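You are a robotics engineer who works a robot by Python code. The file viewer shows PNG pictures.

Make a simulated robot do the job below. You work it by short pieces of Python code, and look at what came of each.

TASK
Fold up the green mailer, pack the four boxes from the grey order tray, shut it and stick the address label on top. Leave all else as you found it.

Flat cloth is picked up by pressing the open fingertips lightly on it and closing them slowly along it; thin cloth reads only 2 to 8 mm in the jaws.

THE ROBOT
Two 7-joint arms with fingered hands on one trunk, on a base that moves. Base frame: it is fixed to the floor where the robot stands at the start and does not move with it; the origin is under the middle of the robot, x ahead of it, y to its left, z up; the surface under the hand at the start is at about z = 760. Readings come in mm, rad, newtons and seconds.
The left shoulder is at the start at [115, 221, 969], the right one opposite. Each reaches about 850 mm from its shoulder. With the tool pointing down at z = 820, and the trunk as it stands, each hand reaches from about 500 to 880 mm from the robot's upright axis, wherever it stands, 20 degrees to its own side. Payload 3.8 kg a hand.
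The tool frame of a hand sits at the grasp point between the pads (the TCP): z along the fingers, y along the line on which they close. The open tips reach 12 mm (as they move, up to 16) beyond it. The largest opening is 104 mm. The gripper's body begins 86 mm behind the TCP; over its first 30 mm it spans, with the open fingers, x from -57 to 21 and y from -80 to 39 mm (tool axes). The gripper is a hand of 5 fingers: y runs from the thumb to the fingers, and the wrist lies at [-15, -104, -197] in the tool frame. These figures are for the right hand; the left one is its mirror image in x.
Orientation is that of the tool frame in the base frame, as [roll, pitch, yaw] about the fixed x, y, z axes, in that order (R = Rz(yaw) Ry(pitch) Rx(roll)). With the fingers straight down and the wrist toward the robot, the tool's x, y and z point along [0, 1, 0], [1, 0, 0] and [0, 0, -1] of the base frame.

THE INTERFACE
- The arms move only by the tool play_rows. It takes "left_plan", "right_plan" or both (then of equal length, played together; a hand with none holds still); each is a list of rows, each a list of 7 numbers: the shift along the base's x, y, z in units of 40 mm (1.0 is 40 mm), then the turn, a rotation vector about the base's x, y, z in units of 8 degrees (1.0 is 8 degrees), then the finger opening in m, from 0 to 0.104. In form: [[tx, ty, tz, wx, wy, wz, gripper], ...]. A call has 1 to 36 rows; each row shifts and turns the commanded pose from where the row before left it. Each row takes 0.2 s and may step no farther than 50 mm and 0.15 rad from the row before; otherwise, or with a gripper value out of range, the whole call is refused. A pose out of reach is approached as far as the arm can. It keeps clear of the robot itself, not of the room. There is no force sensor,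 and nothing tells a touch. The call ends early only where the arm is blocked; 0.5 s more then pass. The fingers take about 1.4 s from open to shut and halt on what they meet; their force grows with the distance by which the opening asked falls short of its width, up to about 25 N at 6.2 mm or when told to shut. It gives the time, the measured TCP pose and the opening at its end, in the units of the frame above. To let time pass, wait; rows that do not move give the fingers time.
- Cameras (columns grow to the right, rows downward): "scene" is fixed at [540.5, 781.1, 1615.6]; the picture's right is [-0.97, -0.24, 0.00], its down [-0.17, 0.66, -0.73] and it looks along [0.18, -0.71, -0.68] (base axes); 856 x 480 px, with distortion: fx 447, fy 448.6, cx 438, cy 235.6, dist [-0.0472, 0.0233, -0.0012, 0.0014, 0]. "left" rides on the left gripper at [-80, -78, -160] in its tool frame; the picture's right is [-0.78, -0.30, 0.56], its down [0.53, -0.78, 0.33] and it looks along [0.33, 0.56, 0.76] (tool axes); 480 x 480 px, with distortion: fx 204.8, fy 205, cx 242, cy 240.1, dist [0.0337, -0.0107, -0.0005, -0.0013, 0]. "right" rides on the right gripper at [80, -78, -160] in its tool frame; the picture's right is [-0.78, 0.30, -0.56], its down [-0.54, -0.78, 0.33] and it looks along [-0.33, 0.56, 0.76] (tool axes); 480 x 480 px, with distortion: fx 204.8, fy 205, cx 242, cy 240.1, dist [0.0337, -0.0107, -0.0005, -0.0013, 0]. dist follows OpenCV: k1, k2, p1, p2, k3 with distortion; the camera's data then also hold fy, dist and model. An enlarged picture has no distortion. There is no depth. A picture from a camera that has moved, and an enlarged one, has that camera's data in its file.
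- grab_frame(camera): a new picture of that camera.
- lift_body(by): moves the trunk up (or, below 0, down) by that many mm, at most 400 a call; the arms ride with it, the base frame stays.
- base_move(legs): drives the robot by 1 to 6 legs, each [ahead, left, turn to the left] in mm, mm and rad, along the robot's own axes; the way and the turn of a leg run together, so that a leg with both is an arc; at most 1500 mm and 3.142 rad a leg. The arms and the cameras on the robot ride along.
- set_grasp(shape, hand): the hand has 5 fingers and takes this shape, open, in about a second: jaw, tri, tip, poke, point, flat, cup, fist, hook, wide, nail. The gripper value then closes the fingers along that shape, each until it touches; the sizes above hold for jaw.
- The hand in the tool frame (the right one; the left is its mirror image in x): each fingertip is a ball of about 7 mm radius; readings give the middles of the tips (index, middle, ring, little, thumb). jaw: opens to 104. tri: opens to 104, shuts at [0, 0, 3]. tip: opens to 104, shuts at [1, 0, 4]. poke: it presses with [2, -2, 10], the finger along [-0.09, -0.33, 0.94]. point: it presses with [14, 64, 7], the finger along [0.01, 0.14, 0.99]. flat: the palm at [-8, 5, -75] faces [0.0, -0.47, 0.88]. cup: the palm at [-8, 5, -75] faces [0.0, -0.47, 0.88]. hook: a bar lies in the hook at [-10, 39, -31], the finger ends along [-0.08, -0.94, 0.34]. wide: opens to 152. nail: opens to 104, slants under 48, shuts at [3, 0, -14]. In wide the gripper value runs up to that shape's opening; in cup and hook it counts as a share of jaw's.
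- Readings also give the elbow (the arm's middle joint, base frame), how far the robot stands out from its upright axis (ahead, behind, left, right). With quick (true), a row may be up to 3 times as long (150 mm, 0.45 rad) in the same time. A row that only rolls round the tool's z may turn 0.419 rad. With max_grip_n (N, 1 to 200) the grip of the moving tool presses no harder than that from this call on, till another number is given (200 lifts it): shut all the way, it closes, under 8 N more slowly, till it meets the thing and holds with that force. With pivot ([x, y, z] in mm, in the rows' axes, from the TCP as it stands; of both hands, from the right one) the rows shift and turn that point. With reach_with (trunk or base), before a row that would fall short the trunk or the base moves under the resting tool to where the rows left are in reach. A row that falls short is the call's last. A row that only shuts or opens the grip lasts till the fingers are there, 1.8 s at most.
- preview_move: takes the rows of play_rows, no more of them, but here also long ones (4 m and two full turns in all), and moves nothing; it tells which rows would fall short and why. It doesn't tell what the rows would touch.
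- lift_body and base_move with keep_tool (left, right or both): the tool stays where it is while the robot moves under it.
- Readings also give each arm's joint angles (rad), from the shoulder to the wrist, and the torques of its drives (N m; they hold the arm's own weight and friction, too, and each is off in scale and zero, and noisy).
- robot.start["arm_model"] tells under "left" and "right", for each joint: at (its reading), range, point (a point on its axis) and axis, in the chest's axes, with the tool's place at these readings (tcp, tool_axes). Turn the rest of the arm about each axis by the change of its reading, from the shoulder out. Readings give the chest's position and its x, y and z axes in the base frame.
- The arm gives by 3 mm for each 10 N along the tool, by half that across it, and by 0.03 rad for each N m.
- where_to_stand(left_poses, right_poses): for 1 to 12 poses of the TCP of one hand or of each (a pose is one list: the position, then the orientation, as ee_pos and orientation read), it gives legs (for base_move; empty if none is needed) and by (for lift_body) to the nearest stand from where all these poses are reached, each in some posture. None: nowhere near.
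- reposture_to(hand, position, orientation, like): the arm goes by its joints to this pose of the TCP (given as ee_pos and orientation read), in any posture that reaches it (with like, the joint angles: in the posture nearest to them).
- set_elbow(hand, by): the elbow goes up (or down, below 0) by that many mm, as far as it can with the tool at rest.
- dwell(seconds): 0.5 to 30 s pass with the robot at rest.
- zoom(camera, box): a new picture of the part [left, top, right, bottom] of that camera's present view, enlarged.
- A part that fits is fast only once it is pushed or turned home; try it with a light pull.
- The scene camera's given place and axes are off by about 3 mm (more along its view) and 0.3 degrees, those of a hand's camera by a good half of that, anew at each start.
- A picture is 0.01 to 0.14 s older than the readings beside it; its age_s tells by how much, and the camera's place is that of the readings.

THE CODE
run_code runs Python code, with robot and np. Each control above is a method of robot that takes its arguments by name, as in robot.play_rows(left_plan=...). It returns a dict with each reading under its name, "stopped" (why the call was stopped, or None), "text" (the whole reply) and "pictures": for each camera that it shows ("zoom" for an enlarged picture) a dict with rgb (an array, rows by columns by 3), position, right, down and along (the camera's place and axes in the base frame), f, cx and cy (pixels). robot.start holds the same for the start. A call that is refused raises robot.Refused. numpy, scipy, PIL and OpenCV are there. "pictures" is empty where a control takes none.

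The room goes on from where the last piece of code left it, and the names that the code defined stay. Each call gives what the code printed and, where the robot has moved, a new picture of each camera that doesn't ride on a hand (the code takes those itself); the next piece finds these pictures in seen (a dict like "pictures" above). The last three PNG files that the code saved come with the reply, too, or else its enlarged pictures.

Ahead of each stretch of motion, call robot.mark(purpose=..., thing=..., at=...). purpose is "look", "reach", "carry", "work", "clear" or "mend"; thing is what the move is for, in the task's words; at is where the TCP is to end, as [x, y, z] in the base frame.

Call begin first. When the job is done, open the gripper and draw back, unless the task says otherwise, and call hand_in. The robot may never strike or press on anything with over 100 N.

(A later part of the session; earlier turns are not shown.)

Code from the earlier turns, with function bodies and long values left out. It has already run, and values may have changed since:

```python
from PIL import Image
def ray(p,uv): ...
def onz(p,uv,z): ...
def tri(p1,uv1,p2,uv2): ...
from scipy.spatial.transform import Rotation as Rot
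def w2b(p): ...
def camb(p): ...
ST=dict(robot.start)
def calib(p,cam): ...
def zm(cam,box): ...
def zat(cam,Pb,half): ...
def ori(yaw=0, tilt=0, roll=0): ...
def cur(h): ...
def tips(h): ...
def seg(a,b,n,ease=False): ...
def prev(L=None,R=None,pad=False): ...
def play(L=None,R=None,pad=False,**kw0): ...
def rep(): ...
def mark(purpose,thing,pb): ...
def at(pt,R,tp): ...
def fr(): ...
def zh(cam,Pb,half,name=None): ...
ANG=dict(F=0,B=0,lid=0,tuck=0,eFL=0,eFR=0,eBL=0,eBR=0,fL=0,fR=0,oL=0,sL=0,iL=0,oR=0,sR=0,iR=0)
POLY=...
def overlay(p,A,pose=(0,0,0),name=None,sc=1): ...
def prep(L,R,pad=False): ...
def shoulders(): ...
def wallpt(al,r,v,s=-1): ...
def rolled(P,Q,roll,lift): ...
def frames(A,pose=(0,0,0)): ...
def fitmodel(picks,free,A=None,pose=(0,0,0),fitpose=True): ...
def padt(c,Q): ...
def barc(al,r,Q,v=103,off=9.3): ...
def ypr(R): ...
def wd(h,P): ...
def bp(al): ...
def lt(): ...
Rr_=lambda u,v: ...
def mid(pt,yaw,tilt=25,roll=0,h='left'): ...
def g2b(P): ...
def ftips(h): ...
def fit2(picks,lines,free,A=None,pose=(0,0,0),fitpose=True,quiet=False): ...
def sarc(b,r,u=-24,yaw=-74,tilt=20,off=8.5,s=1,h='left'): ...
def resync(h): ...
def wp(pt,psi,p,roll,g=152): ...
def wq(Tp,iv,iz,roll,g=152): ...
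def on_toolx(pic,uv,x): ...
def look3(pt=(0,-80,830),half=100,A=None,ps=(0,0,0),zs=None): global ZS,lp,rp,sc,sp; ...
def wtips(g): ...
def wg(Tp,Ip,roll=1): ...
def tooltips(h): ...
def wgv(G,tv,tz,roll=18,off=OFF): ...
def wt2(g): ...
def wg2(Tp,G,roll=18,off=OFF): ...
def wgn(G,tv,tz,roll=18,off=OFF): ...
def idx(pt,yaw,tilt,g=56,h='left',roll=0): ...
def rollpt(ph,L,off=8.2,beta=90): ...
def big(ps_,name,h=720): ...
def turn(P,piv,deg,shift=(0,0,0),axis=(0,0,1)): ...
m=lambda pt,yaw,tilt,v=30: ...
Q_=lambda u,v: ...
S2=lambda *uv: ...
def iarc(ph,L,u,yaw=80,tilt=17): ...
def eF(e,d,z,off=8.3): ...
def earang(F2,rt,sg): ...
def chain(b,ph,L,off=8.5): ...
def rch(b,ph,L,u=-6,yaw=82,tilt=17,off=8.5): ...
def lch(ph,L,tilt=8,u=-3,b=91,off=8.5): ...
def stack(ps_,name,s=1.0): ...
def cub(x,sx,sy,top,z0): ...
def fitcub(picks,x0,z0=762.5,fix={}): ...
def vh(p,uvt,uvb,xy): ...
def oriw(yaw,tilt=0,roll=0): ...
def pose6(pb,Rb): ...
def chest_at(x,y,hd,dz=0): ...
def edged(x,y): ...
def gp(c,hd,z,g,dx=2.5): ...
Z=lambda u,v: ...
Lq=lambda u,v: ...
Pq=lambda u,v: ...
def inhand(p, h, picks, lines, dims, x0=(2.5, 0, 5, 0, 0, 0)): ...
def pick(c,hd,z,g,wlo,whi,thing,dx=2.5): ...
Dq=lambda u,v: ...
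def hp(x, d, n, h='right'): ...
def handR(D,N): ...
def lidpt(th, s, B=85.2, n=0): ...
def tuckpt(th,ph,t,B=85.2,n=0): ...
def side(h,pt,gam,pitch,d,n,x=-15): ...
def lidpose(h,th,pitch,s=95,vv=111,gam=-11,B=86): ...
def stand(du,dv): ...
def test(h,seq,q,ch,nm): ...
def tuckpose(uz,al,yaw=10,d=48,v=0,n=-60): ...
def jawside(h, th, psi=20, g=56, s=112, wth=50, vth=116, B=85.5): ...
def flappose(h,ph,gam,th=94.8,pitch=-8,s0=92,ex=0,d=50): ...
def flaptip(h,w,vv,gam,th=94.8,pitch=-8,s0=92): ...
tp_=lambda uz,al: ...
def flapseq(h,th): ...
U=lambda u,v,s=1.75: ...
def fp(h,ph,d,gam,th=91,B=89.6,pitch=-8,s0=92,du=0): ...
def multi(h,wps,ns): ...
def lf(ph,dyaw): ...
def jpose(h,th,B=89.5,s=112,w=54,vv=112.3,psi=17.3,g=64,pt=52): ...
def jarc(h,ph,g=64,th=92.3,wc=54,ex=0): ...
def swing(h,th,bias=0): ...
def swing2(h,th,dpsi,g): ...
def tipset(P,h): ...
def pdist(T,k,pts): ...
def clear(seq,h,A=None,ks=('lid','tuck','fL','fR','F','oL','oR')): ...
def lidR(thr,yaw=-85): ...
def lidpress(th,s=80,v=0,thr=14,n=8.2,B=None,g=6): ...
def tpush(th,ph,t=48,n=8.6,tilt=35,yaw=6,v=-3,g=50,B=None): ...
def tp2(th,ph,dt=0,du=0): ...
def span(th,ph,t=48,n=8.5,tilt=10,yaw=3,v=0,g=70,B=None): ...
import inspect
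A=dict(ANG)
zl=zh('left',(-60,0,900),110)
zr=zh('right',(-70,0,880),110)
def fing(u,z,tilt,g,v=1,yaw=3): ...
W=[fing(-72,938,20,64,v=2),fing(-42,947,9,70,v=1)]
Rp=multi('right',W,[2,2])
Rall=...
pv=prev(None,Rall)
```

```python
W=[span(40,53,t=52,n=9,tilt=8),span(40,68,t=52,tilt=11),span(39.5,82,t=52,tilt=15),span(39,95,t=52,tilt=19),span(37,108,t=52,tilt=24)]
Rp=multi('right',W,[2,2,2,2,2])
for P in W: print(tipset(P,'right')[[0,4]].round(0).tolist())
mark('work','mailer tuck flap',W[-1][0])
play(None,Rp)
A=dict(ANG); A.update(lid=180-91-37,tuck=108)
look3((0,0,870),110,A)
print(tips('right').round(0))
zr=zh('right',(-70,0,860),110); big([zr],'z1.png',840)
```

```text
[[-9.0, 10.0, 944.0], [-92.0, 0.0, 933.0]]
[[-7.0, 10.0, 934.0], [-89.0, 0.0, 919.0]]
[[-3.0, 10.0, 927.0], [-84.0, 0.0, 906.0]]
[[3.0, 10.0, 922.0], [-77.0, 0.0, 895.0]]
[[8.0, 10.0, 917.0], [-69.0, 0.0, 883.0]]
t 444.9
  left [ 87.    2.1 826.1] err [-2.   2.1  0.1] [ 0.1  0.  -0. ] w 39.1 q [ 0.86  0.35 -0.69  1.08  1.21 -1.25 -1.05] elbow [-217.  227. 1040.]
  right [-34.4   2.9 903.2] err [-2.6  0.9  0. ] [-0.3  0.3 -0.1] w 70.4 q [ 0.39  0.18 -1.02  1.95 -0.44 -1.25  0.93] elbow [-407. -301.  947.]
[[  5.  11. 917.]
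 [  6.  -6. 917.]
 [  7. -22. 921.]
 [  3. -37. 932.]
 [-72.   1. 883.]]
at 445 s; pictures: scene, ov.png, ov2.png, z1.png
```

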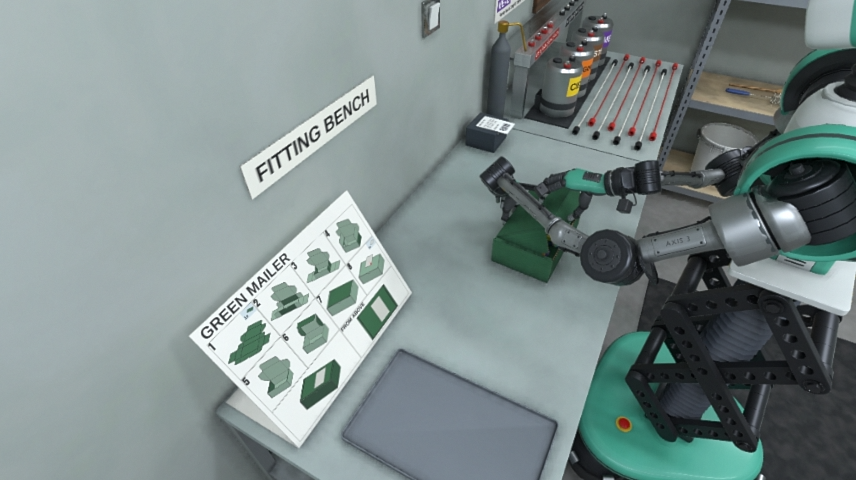

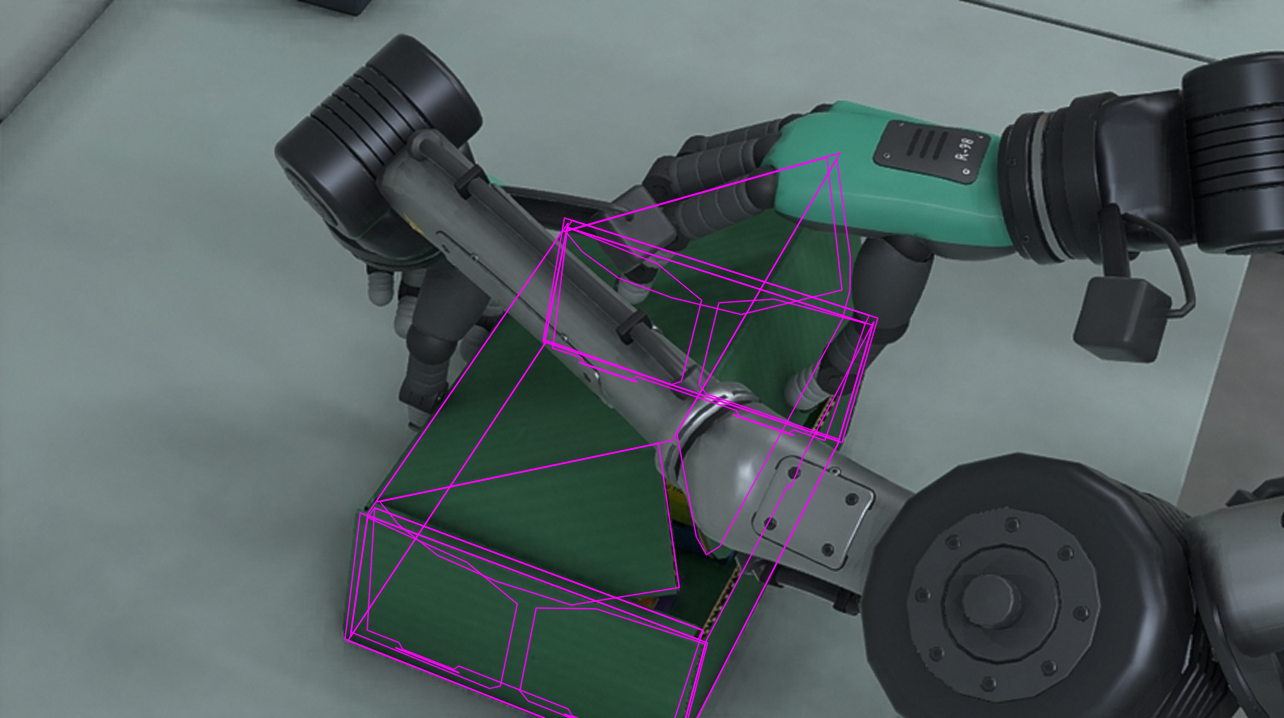

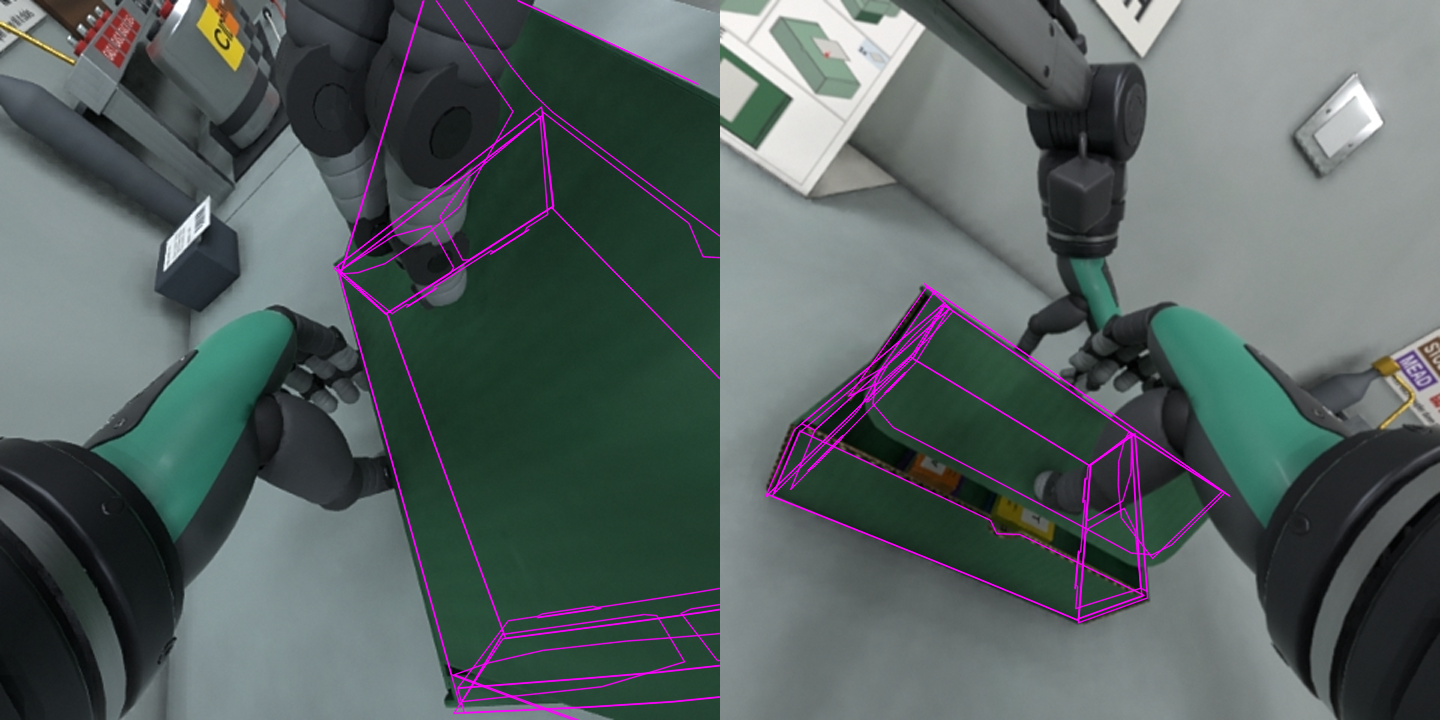

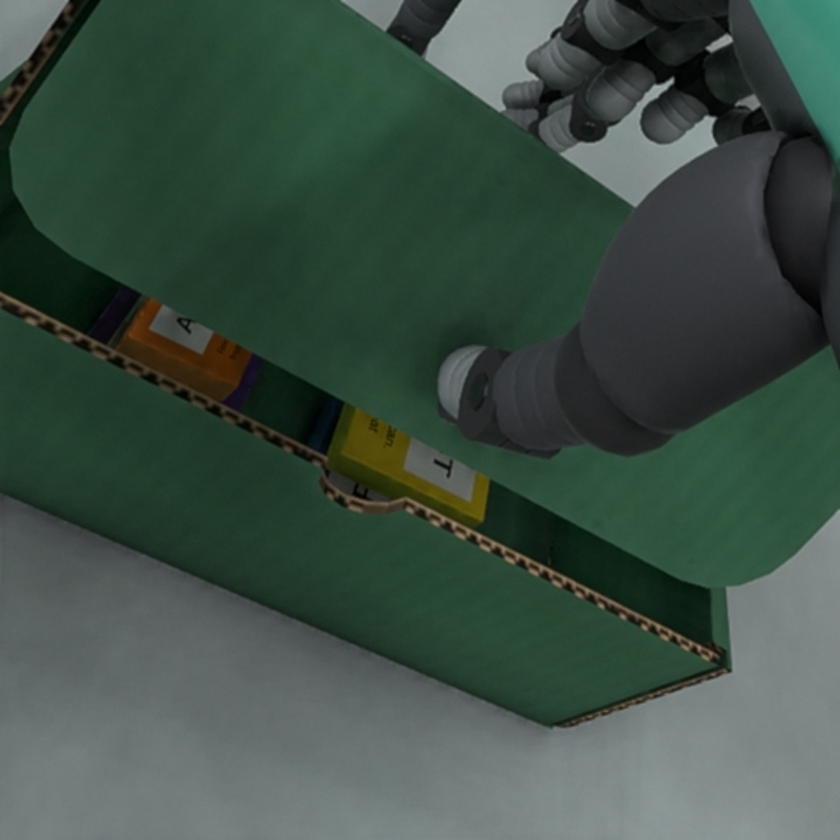

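```python
print(POLY['tuck'],POLY['F'],POLY['lid'],POLY['fL'])
sp2=zh('scene',(-50,100,860),35); big([sp2,overlay(sp2,A)],'z2.png',500)
Image.fromarray(overlay(zr,A,sc=1.75)).save('z1.png')
```

```text
[(304, -105), (304, 105), (356, 105), (370, 99), (376.5, 85), (376.5, -85), (370, -99), (356, -105)] [(-76.5, -118), (-76.5, 118), (-154.5, 118), (-154.5, 10.5), (-144, 0), (-154.5, -10.5), (-154.5, -118)] [(155, -110), (155, 110), (304, 110), (304, -110)] [(157, 110), (159.5, 123), (170, 142), (191, 160), (220, 178), (273, 178), (297.5, 110)]
at 445 s; pictures: z2.png, z1.png
```

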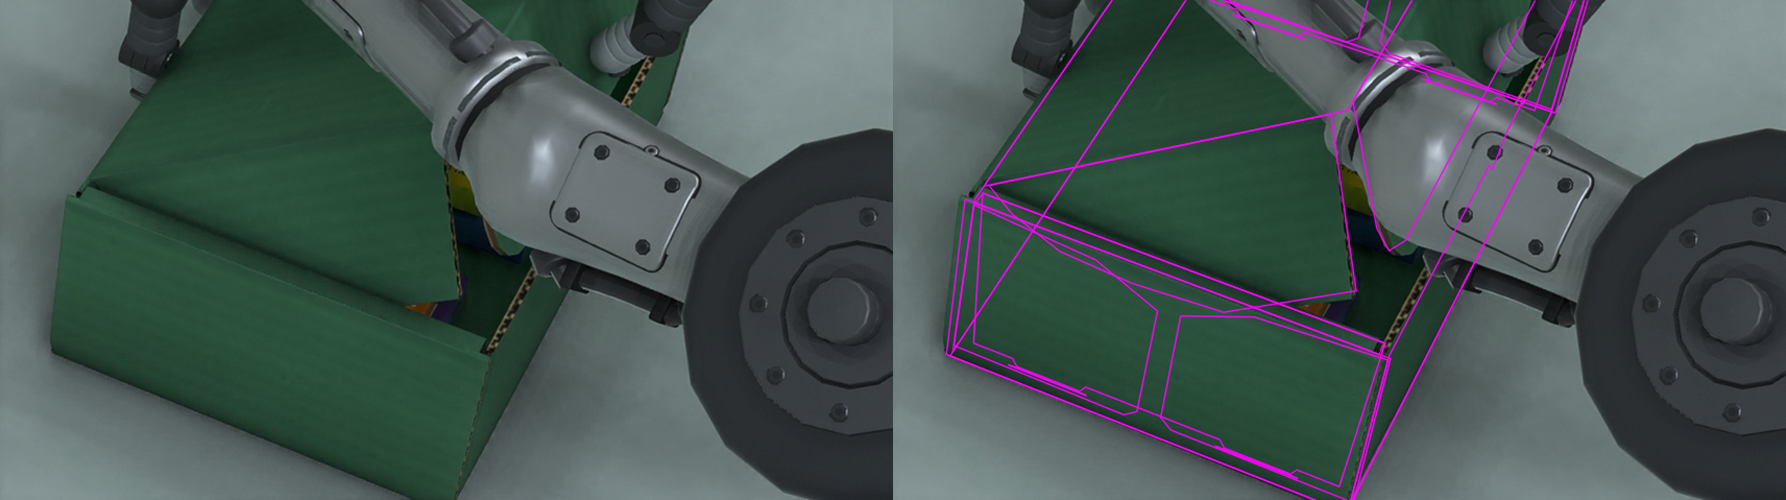

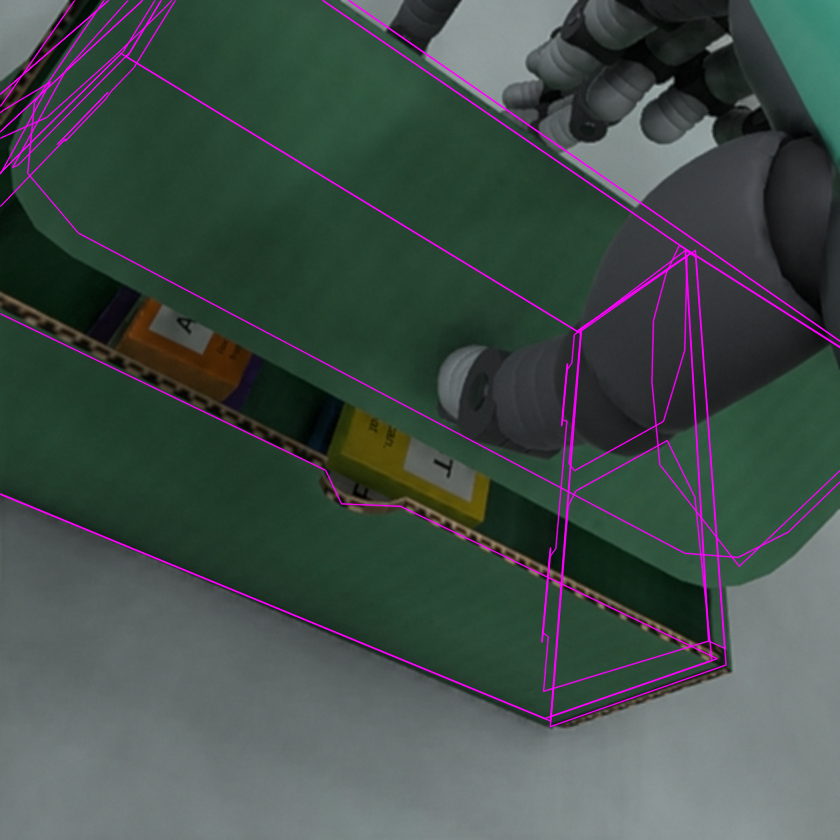

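```python
W=[span(34,110,t=52,tilt=24),span(28.5,110,t=52,tilt=23),span(24,109,t=52,tilt=21.5)]
Rp=multi('right',W,[1,2,2])
for P in W: print(tipset(P,'right')[[0,4]].round(0).tolist())
mark('work','mailer tuck flap',W[-1][0])
play(None,Rp)
A=dict(ANG); A.update(lid=180-91-23.5,tuck=106)
look3((0,0,870),110,A)
print(tips('right').round(0))
zr=zh('right',(-70,0,850),110); sp2=zh('scene',(-50,100,860),35); big([zr,sp2],'z1.png',640)
```

```text
[[7.0, 10.0, 908.0], [-69.0, 0.0, 875.0]]
[[5.0, 10.0, 893.0], [-72.0, 0.0, 861.0]]
[[4.0, 10.0, 879.0], [-74.0, 0.0, 850.0]]
t 446.6
  left [ 87.6   2.4 826.3] err [-1.4  2.4  0.3] [ 0.1  0.  -0. ] w 38.1 q [ 0.86  0.35 -0.69  1.08  1.21 -1.25 -1.04] elbow [-217.  227. 1040.]
  right [-37.7   1.7 867.9] err [-1.6 -0.3  0.1] [-0.2  0.4 -0.1] w 72.6 q [ 0.37  0.19 -1.03  1.88 -0.44 -1.2   0.96] elbow [-415. -303.  944.]
[[  3.  10. 880.]
 [  4.  -8. 880.]
 [  4. -23. 884.]
 [  1. -38. 895.]
 [-76.  -0. 850.]]
at 447 s; pictures: scene, ov.png, ov2.png, z1.png
```

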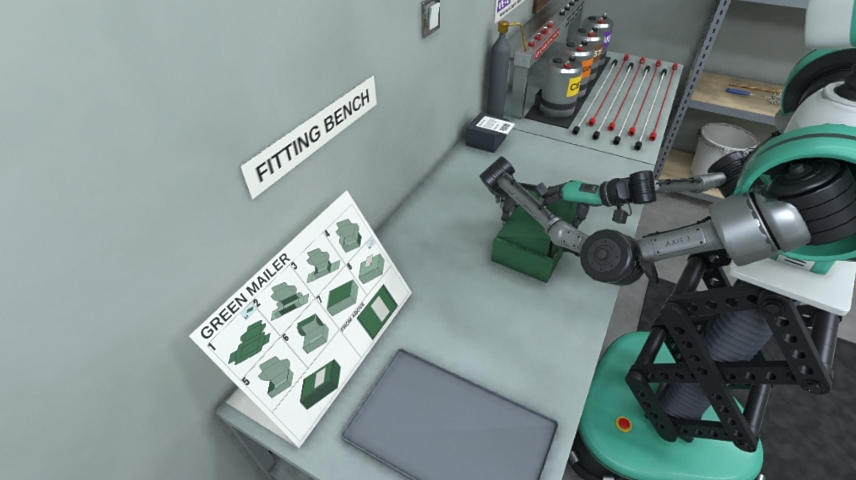

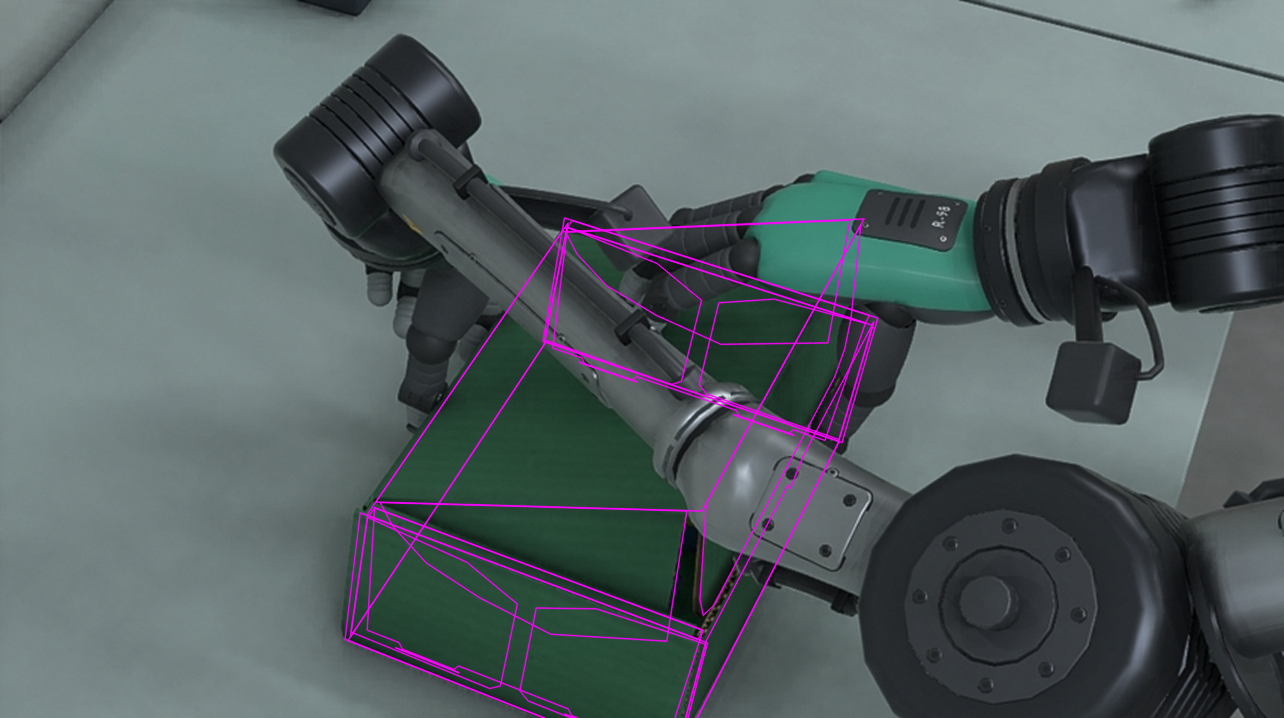

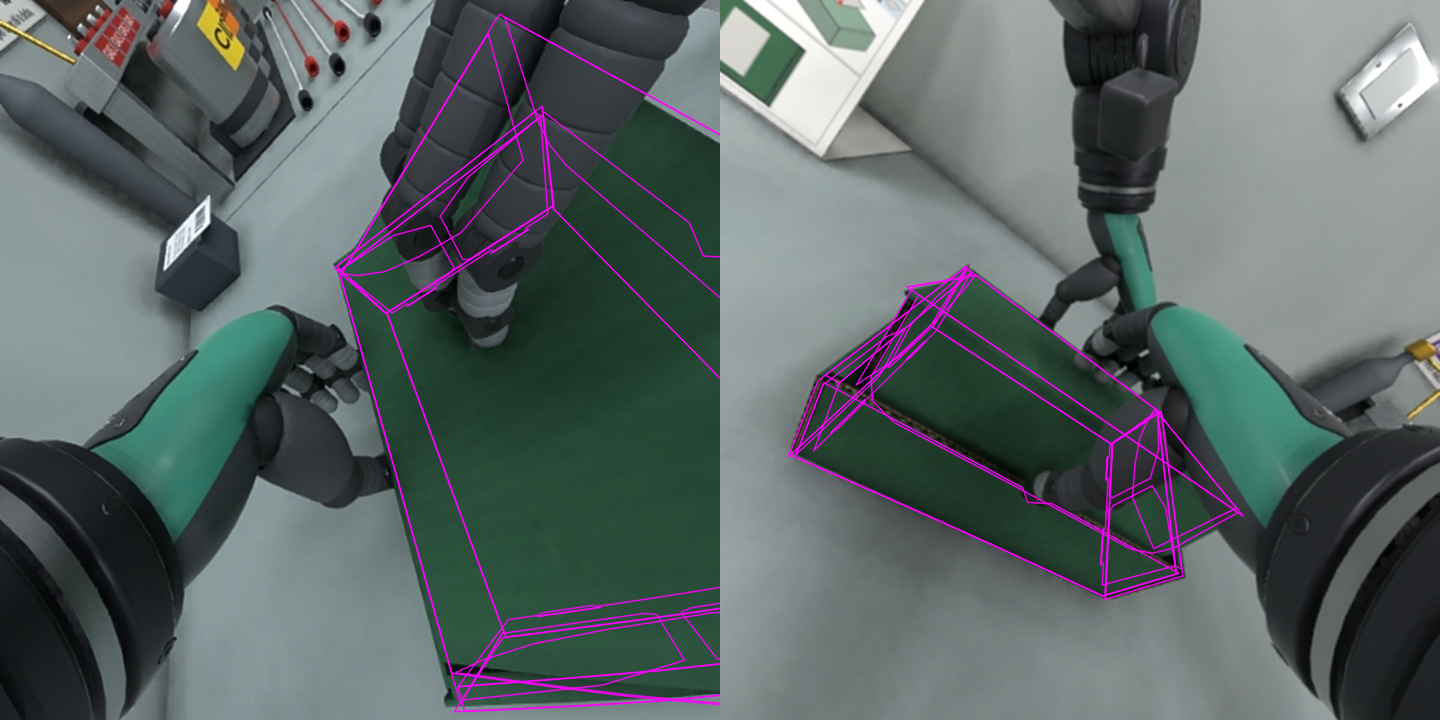

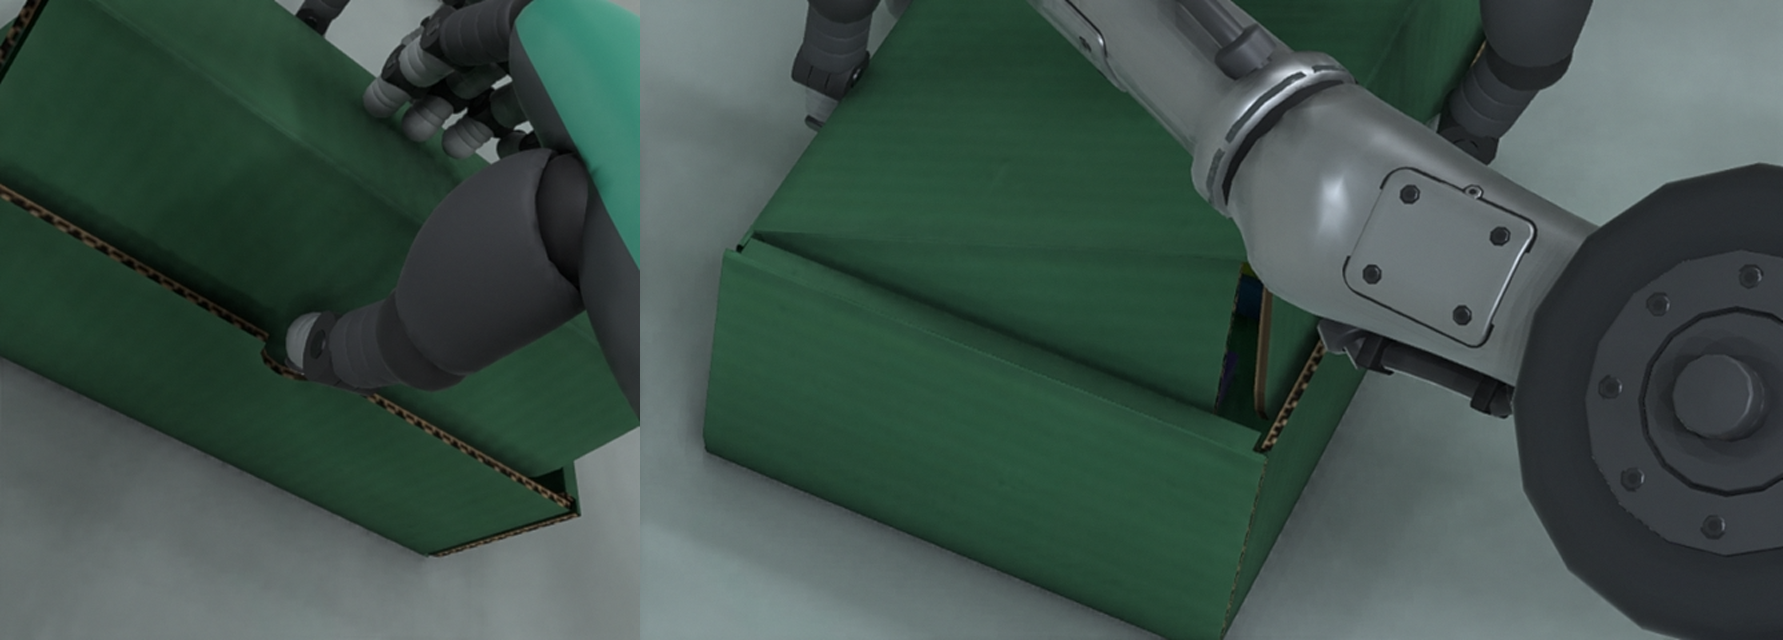

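```python
def lp_(th,s,tilt,g,n=8.0,v=4):
    uz=lidpt(th,s,91,n=n); return fing(uz[0],uz[1],tilt,g,v=v)
W=[lp_(22.5,82,15,92),lp_(15,82,12,100),lp_(7,82,10,100),lp_(1.5,82,8,100)]
for P in W: print(tipset(P,'right')[[0,1,4]].round(0).tolist())
Rp=multi('right',W,[2,2,2,2])
pv=prev(None,Rp); print(pv['text'][:80])
mark('work','mailer lid',W[-1][0])
tq0=np.array(ST[[k for k in ST if k.startswith('right') and 'torq' in k][0]])
play(None,Rp)
A=dict(ANG); A.update(lid=180-91-1.5,tuck=90)
look3((0,0,840),110,A)
print(tips('right').round(1)); print(tq0, ST[[k for k in ST if k.startswith('right') and 'torq' in k][0]])
zr=zh('right',(-70,0,830),130); sp2=zh('scene',(-20,100,840),40); big([zr,sp2],'z1.png',640)
```

```text
[[2.0, 10.0, 879.0], [3.0, -7.0, 879.0], [-100.0, -1.0, 852.0]]
[[-2.0, 10.0, 869.0], [-1.0, -7.0, 869.0], [-114.0, -2.0, 846.0]]
[[-6.0, 10.0, 858.0], [-5.0, -7.0, 858.0], [-118.0, -2.0, 839.0]]
[[-7.0, 10.0, 850.0], [-6.0, -7.0, 850.0], [-120.0, -2.0, 835.0]]
preview 8 rows: every row is in reach
right fingertips at the last pose, as now bent (base frame): [[482.0, -116.0, 848.0], [478.0, -132.0, 848.0], [475.0, -149.0, 852.0], [471.0, -163.0, 865.0], [398.0, -104.0, 838.0]]
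every row is in reach
right fingertips at the last pose, as now bent (base frame
t 448.7
  left [ 87.1   2.3 826.2] err [-1.9  2.3  0.2] [ 0.1 -0.1 -0. ] w 39.9 q [ 0.86  0.35 -0.69  1.08  1.21 -1.25 -1.04] elbow [-217.  230. 1038.]
  right [-64.2   2.  847.3] err [-0.6  1.   1. ] [-0.2 -0.4 -0.1] w 101.3 q [ 0.36  0.14 -0.98  1.88 -0.26 -1.35  0.84] elbow [-416. -290.  945.]
[[-8.300e+00  1.100e+01  8.515e+02]
 [-3.800e+00 -7.100e+00  8.524e+02]
 [-5.700e+00 -2.330e+01  8.563e+02]
 [-9.700e+00 -3.820e+01  8.735e+02]
 [-1.210e+02  1.000e-01  8.368e+02]]
[10.99 -2.54  3.34  6.11 -0.72  0.66 -0.02] [7.37, -2.36, 1.92, 4.87, 0.04, -0.16, 0.02]
at 449 s; pictures: scene, ov.png, ov2.png, z1.png
```

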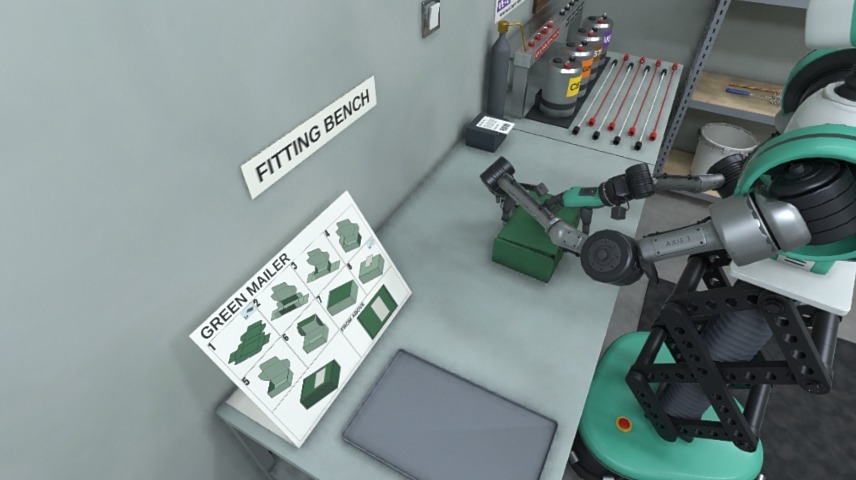

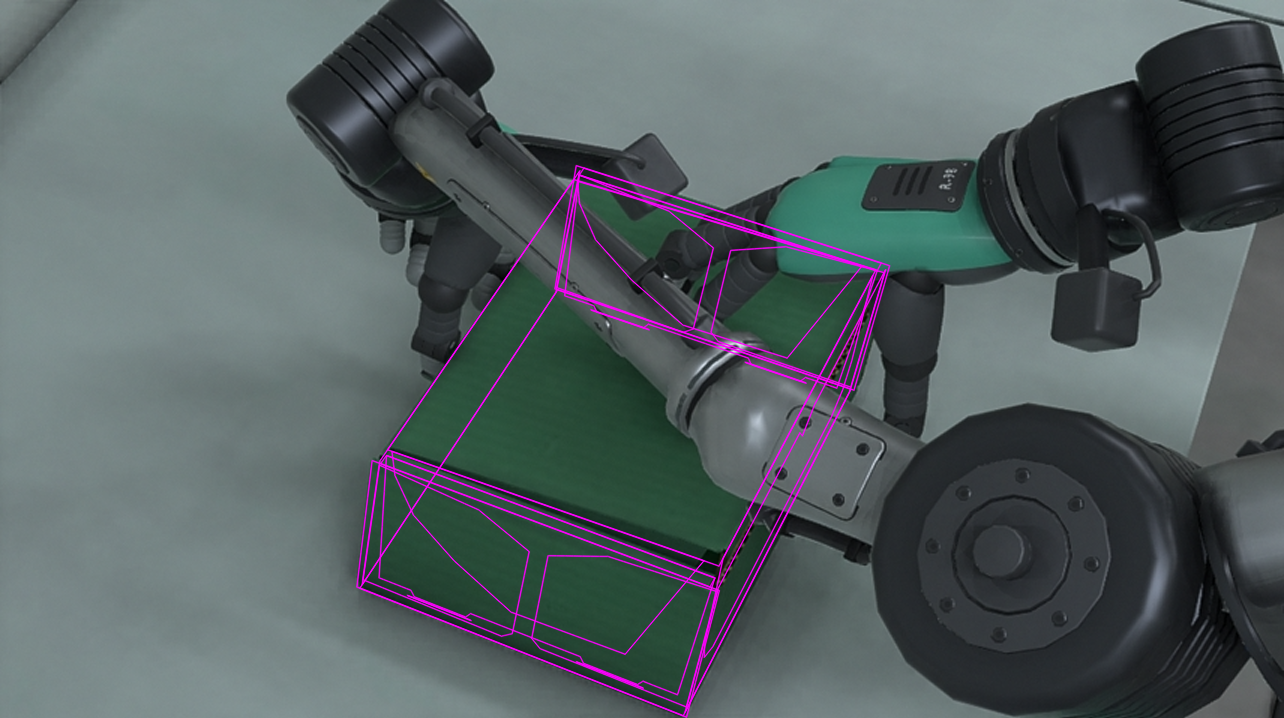

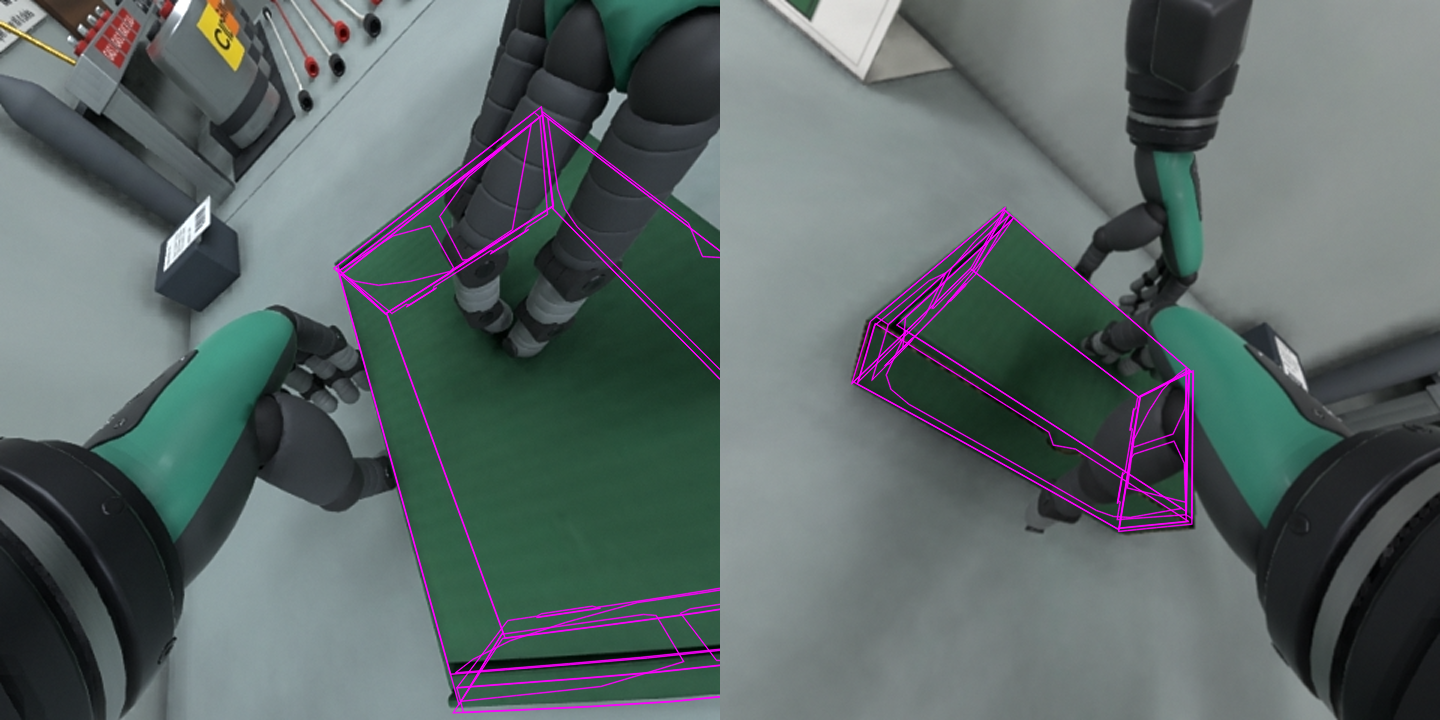

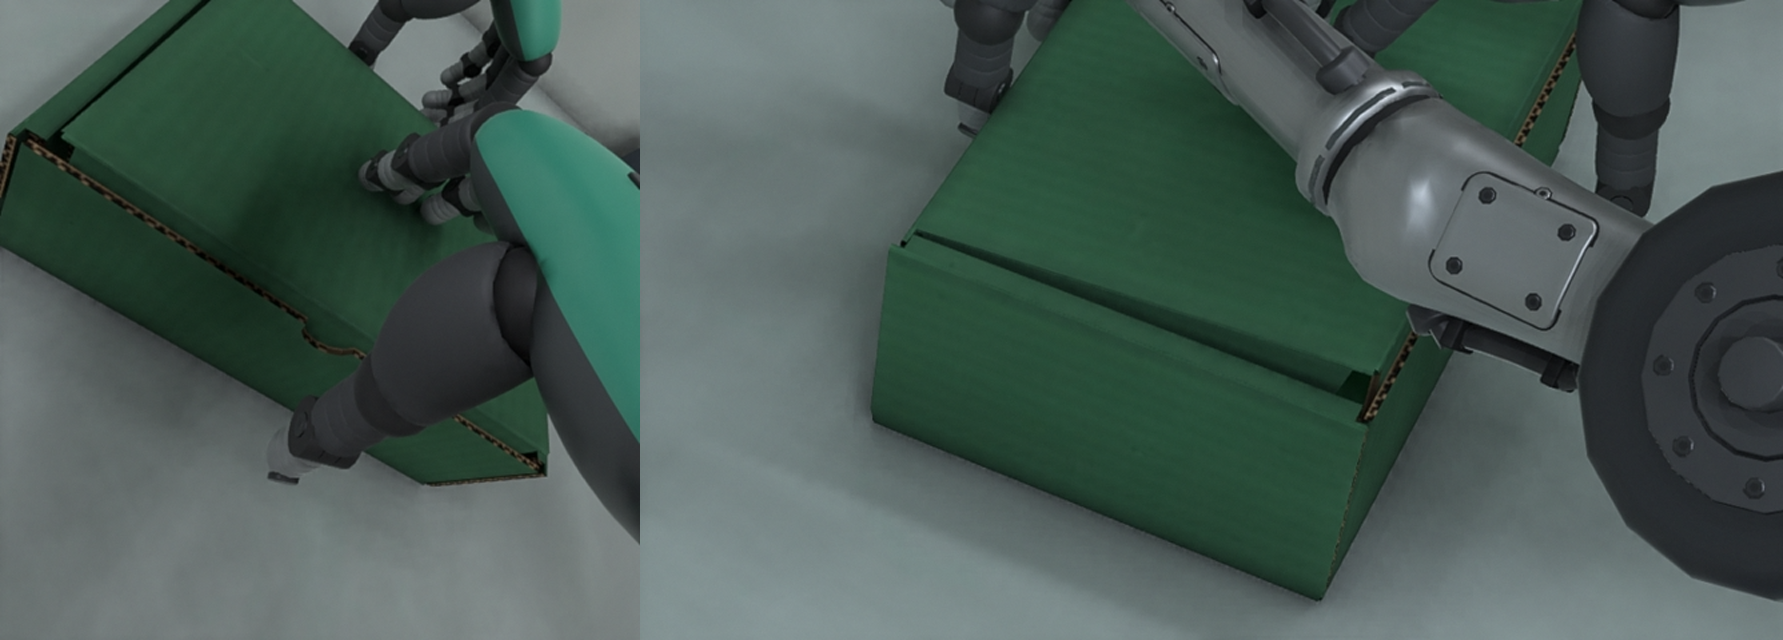

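```python
TQ=lambda h: np.array(ST[[k for k in ST if k.startswith(h) and 'torq' in k][0]])
W=[fing(-7,843.5,8,100,v=4)]
Rp=multi('right',W,[2])
mark('work','mailer lid',W[-1][0])
play(None,Rp)
A=dict(ANG); A.update(lid=89,tuck=90)
look3((0,0,840),110,A)
print(tips('right').round(1)); print(TQ('right'))
zr=zh('right',(-70,0,830),130); sp2=zh('scene',(-20,100,840),40); big([zr,sp2],'z1.png',640)
zc=zm('scene',[180,180,420,450]); big([zc],'z2.png',900)
```

```text
t 449.6
  left [ 87.3   2.2 826.1] err [-1.7  2.2  0.1] [ 0.1  0.  -0. ] w 39.9 q [ 0.86  0.35 -0.69  1.08  1.21 -1.25 -1.04] elbow [-217.  230. 1038.]
  right [-6.270e+01  7.000e-01  8.421e+02] err [ 1.2 -0.3  2.6] [-0.2 -0.3 -0. ] w 100.2 q [ 0.35  0.14 -0.98  1.86 -0.26 -1.33  0.84] elbow [-416. -287.  941.]
[[  -6.     9.5  847.9]
 [  -4.4   -6.5  846.1]
 [  -4.2  -24.5  851. ]
 [  -8.1  -39.4  868.2]
 [-119.6   -1.3  831.7]]
[ 7.86 -1.71  2.01  5.12 -0.07 -0.29 -0.01]
at 450 s; pictures: scene, ov2.png, z1.png, z2.png
```

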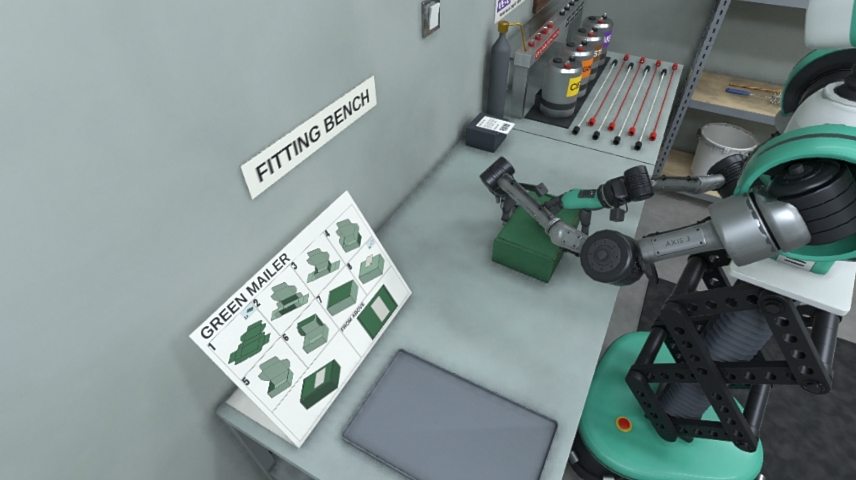

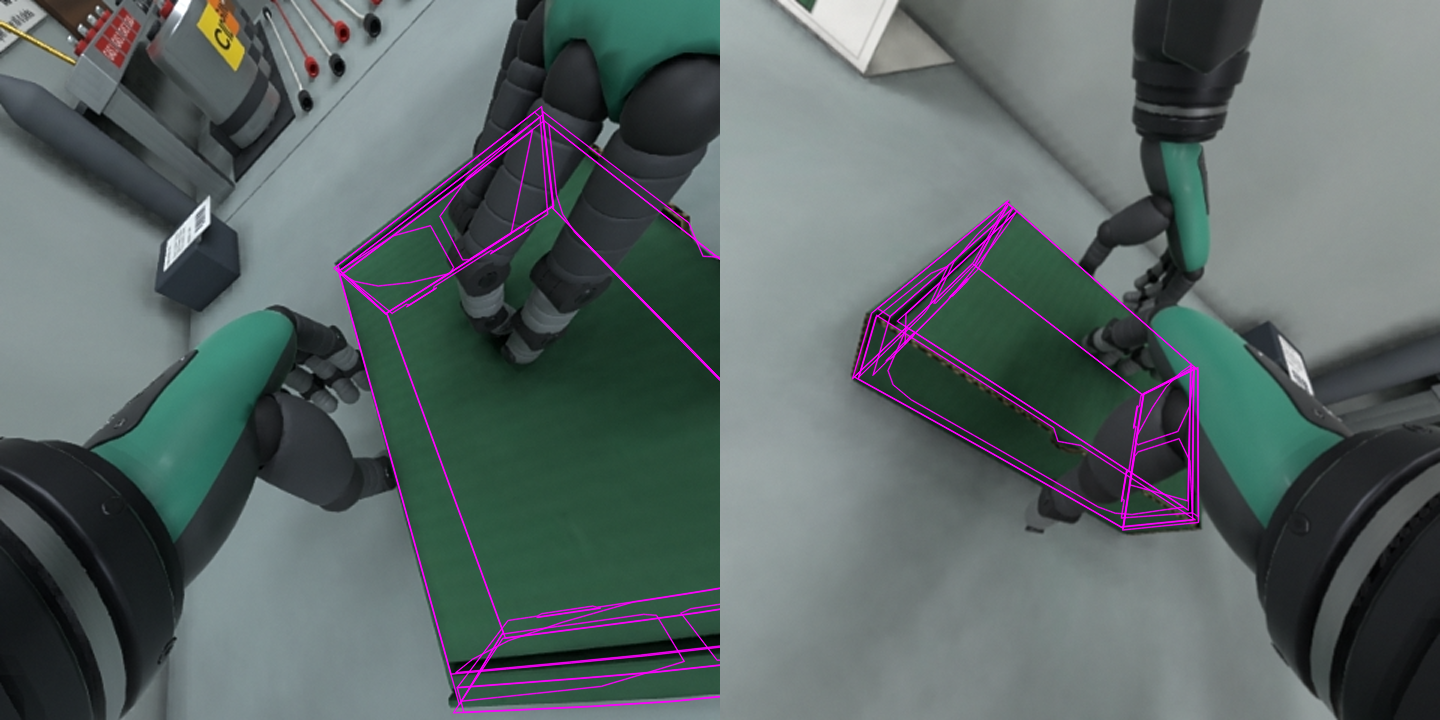

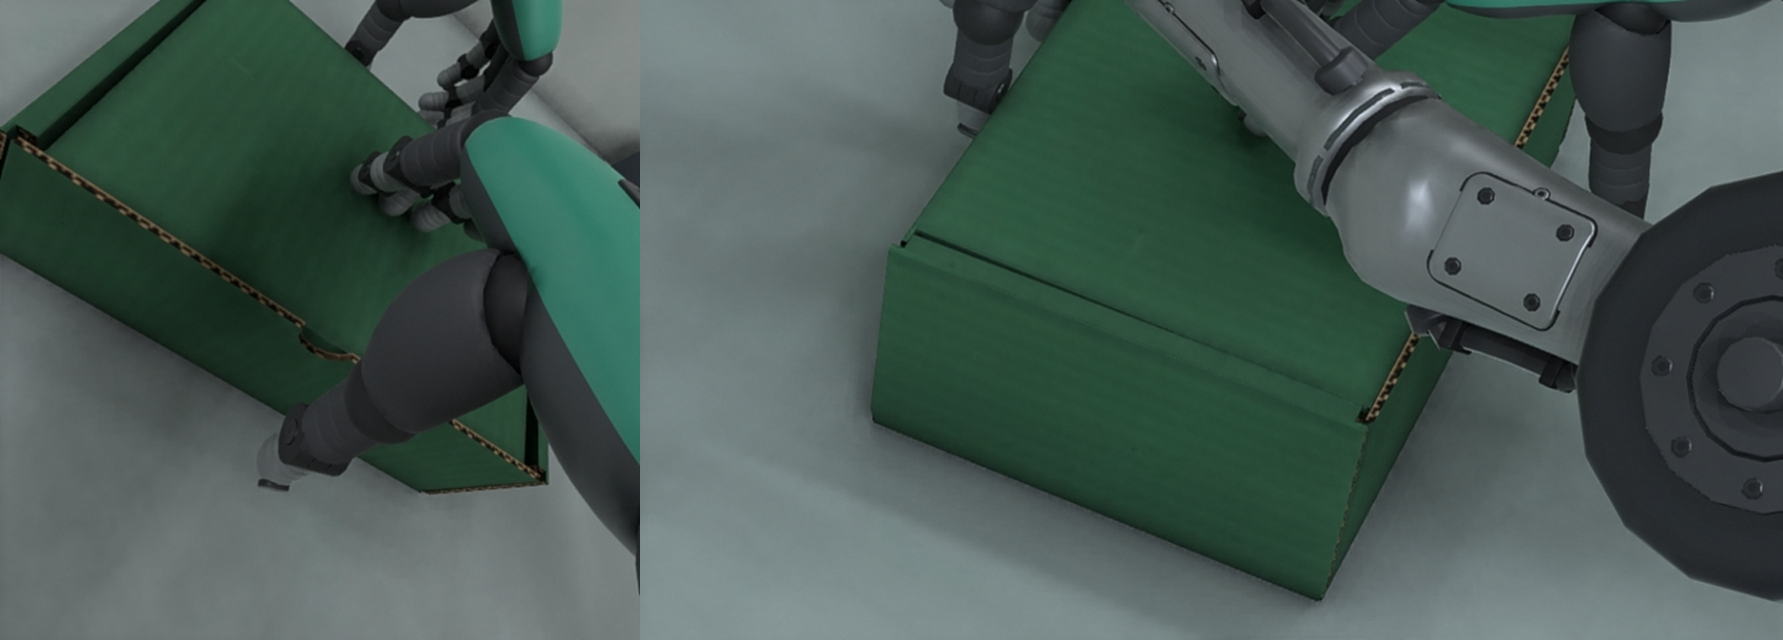

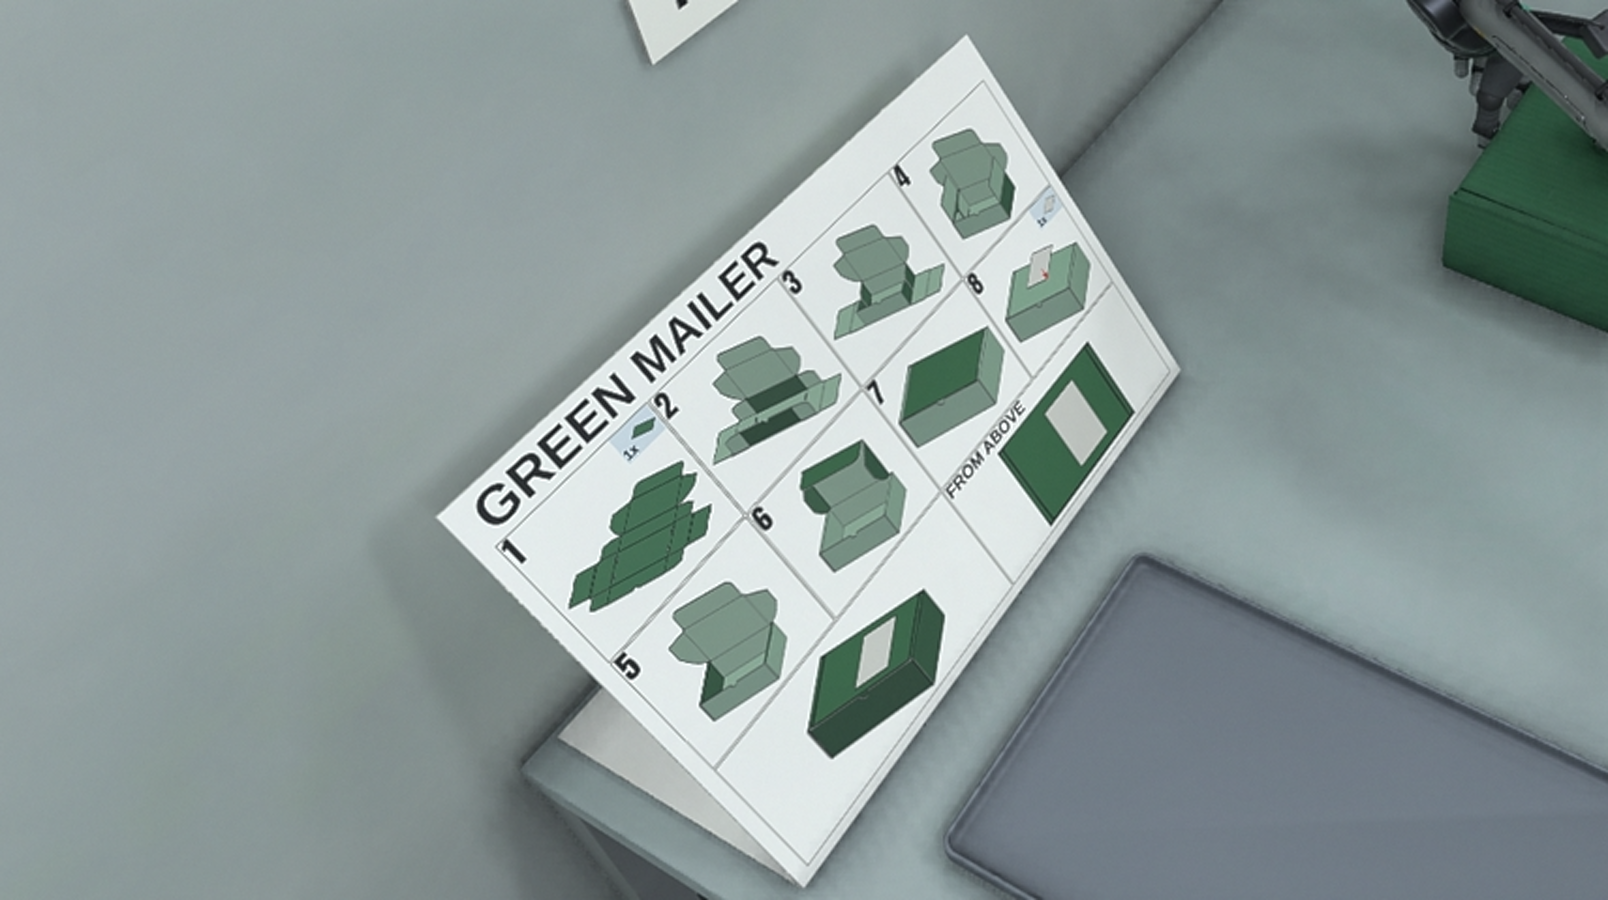

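```python
Lc=w2b((680,-600,835))
print(Lc)
zs=zm('scene',[450,100,530,160]); zl2=zh('left',Lc,50); zr2=zh('right',Lc,50)
big([zs],'z1.png',960); big([zl2,zr2],'z2.png',840)
for p in (zs,zl2,zr2): print(p['rgb'].shape,p['position'].round(0) if hasattr(p['position'],'round') else p['position'])
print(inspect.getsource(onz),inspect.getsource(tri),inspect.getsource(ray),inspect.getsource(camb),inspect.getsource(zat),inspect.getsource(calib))
```

```text
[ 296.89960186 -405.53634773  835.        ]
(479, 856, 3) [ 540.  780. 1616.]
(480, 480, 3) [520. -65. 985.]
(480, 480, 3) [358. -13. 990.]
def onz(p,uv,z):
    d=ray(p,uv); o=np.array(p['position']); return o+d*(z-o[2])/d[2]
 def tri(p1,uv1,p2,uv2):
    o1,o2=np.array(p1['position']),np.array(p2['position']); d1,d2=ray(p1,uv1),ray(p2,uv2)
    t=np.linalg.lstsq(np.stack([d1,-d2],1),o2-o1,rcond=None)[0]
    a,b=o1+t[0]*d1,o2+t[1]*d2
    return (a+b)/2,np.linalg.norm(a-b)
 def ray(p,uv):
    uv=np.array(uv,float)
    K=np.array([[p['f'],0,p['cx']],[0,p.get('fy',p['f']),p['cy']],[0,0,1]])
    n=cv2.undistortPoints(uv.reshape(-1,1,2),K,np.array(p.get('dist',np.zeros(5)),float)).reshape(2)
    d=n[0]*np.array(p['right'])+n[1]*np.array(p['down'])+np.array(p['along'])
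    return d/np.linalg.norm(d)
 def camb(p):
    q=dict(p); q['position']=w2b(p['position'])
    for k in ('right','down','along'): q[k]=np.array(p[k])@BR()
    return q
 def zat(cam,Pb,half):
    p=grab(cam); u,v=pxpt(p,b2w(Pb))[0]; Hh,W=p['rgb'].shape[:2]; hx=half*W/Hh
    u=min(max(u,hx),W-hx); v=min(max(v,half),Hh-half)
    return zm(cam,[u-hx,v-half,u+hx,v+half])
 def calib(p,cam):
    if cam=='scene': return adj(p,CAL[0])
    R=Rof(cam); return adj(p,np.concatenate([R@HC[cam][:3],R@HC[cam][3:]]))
at 450 s; pictures: z1.png, z2.png
```

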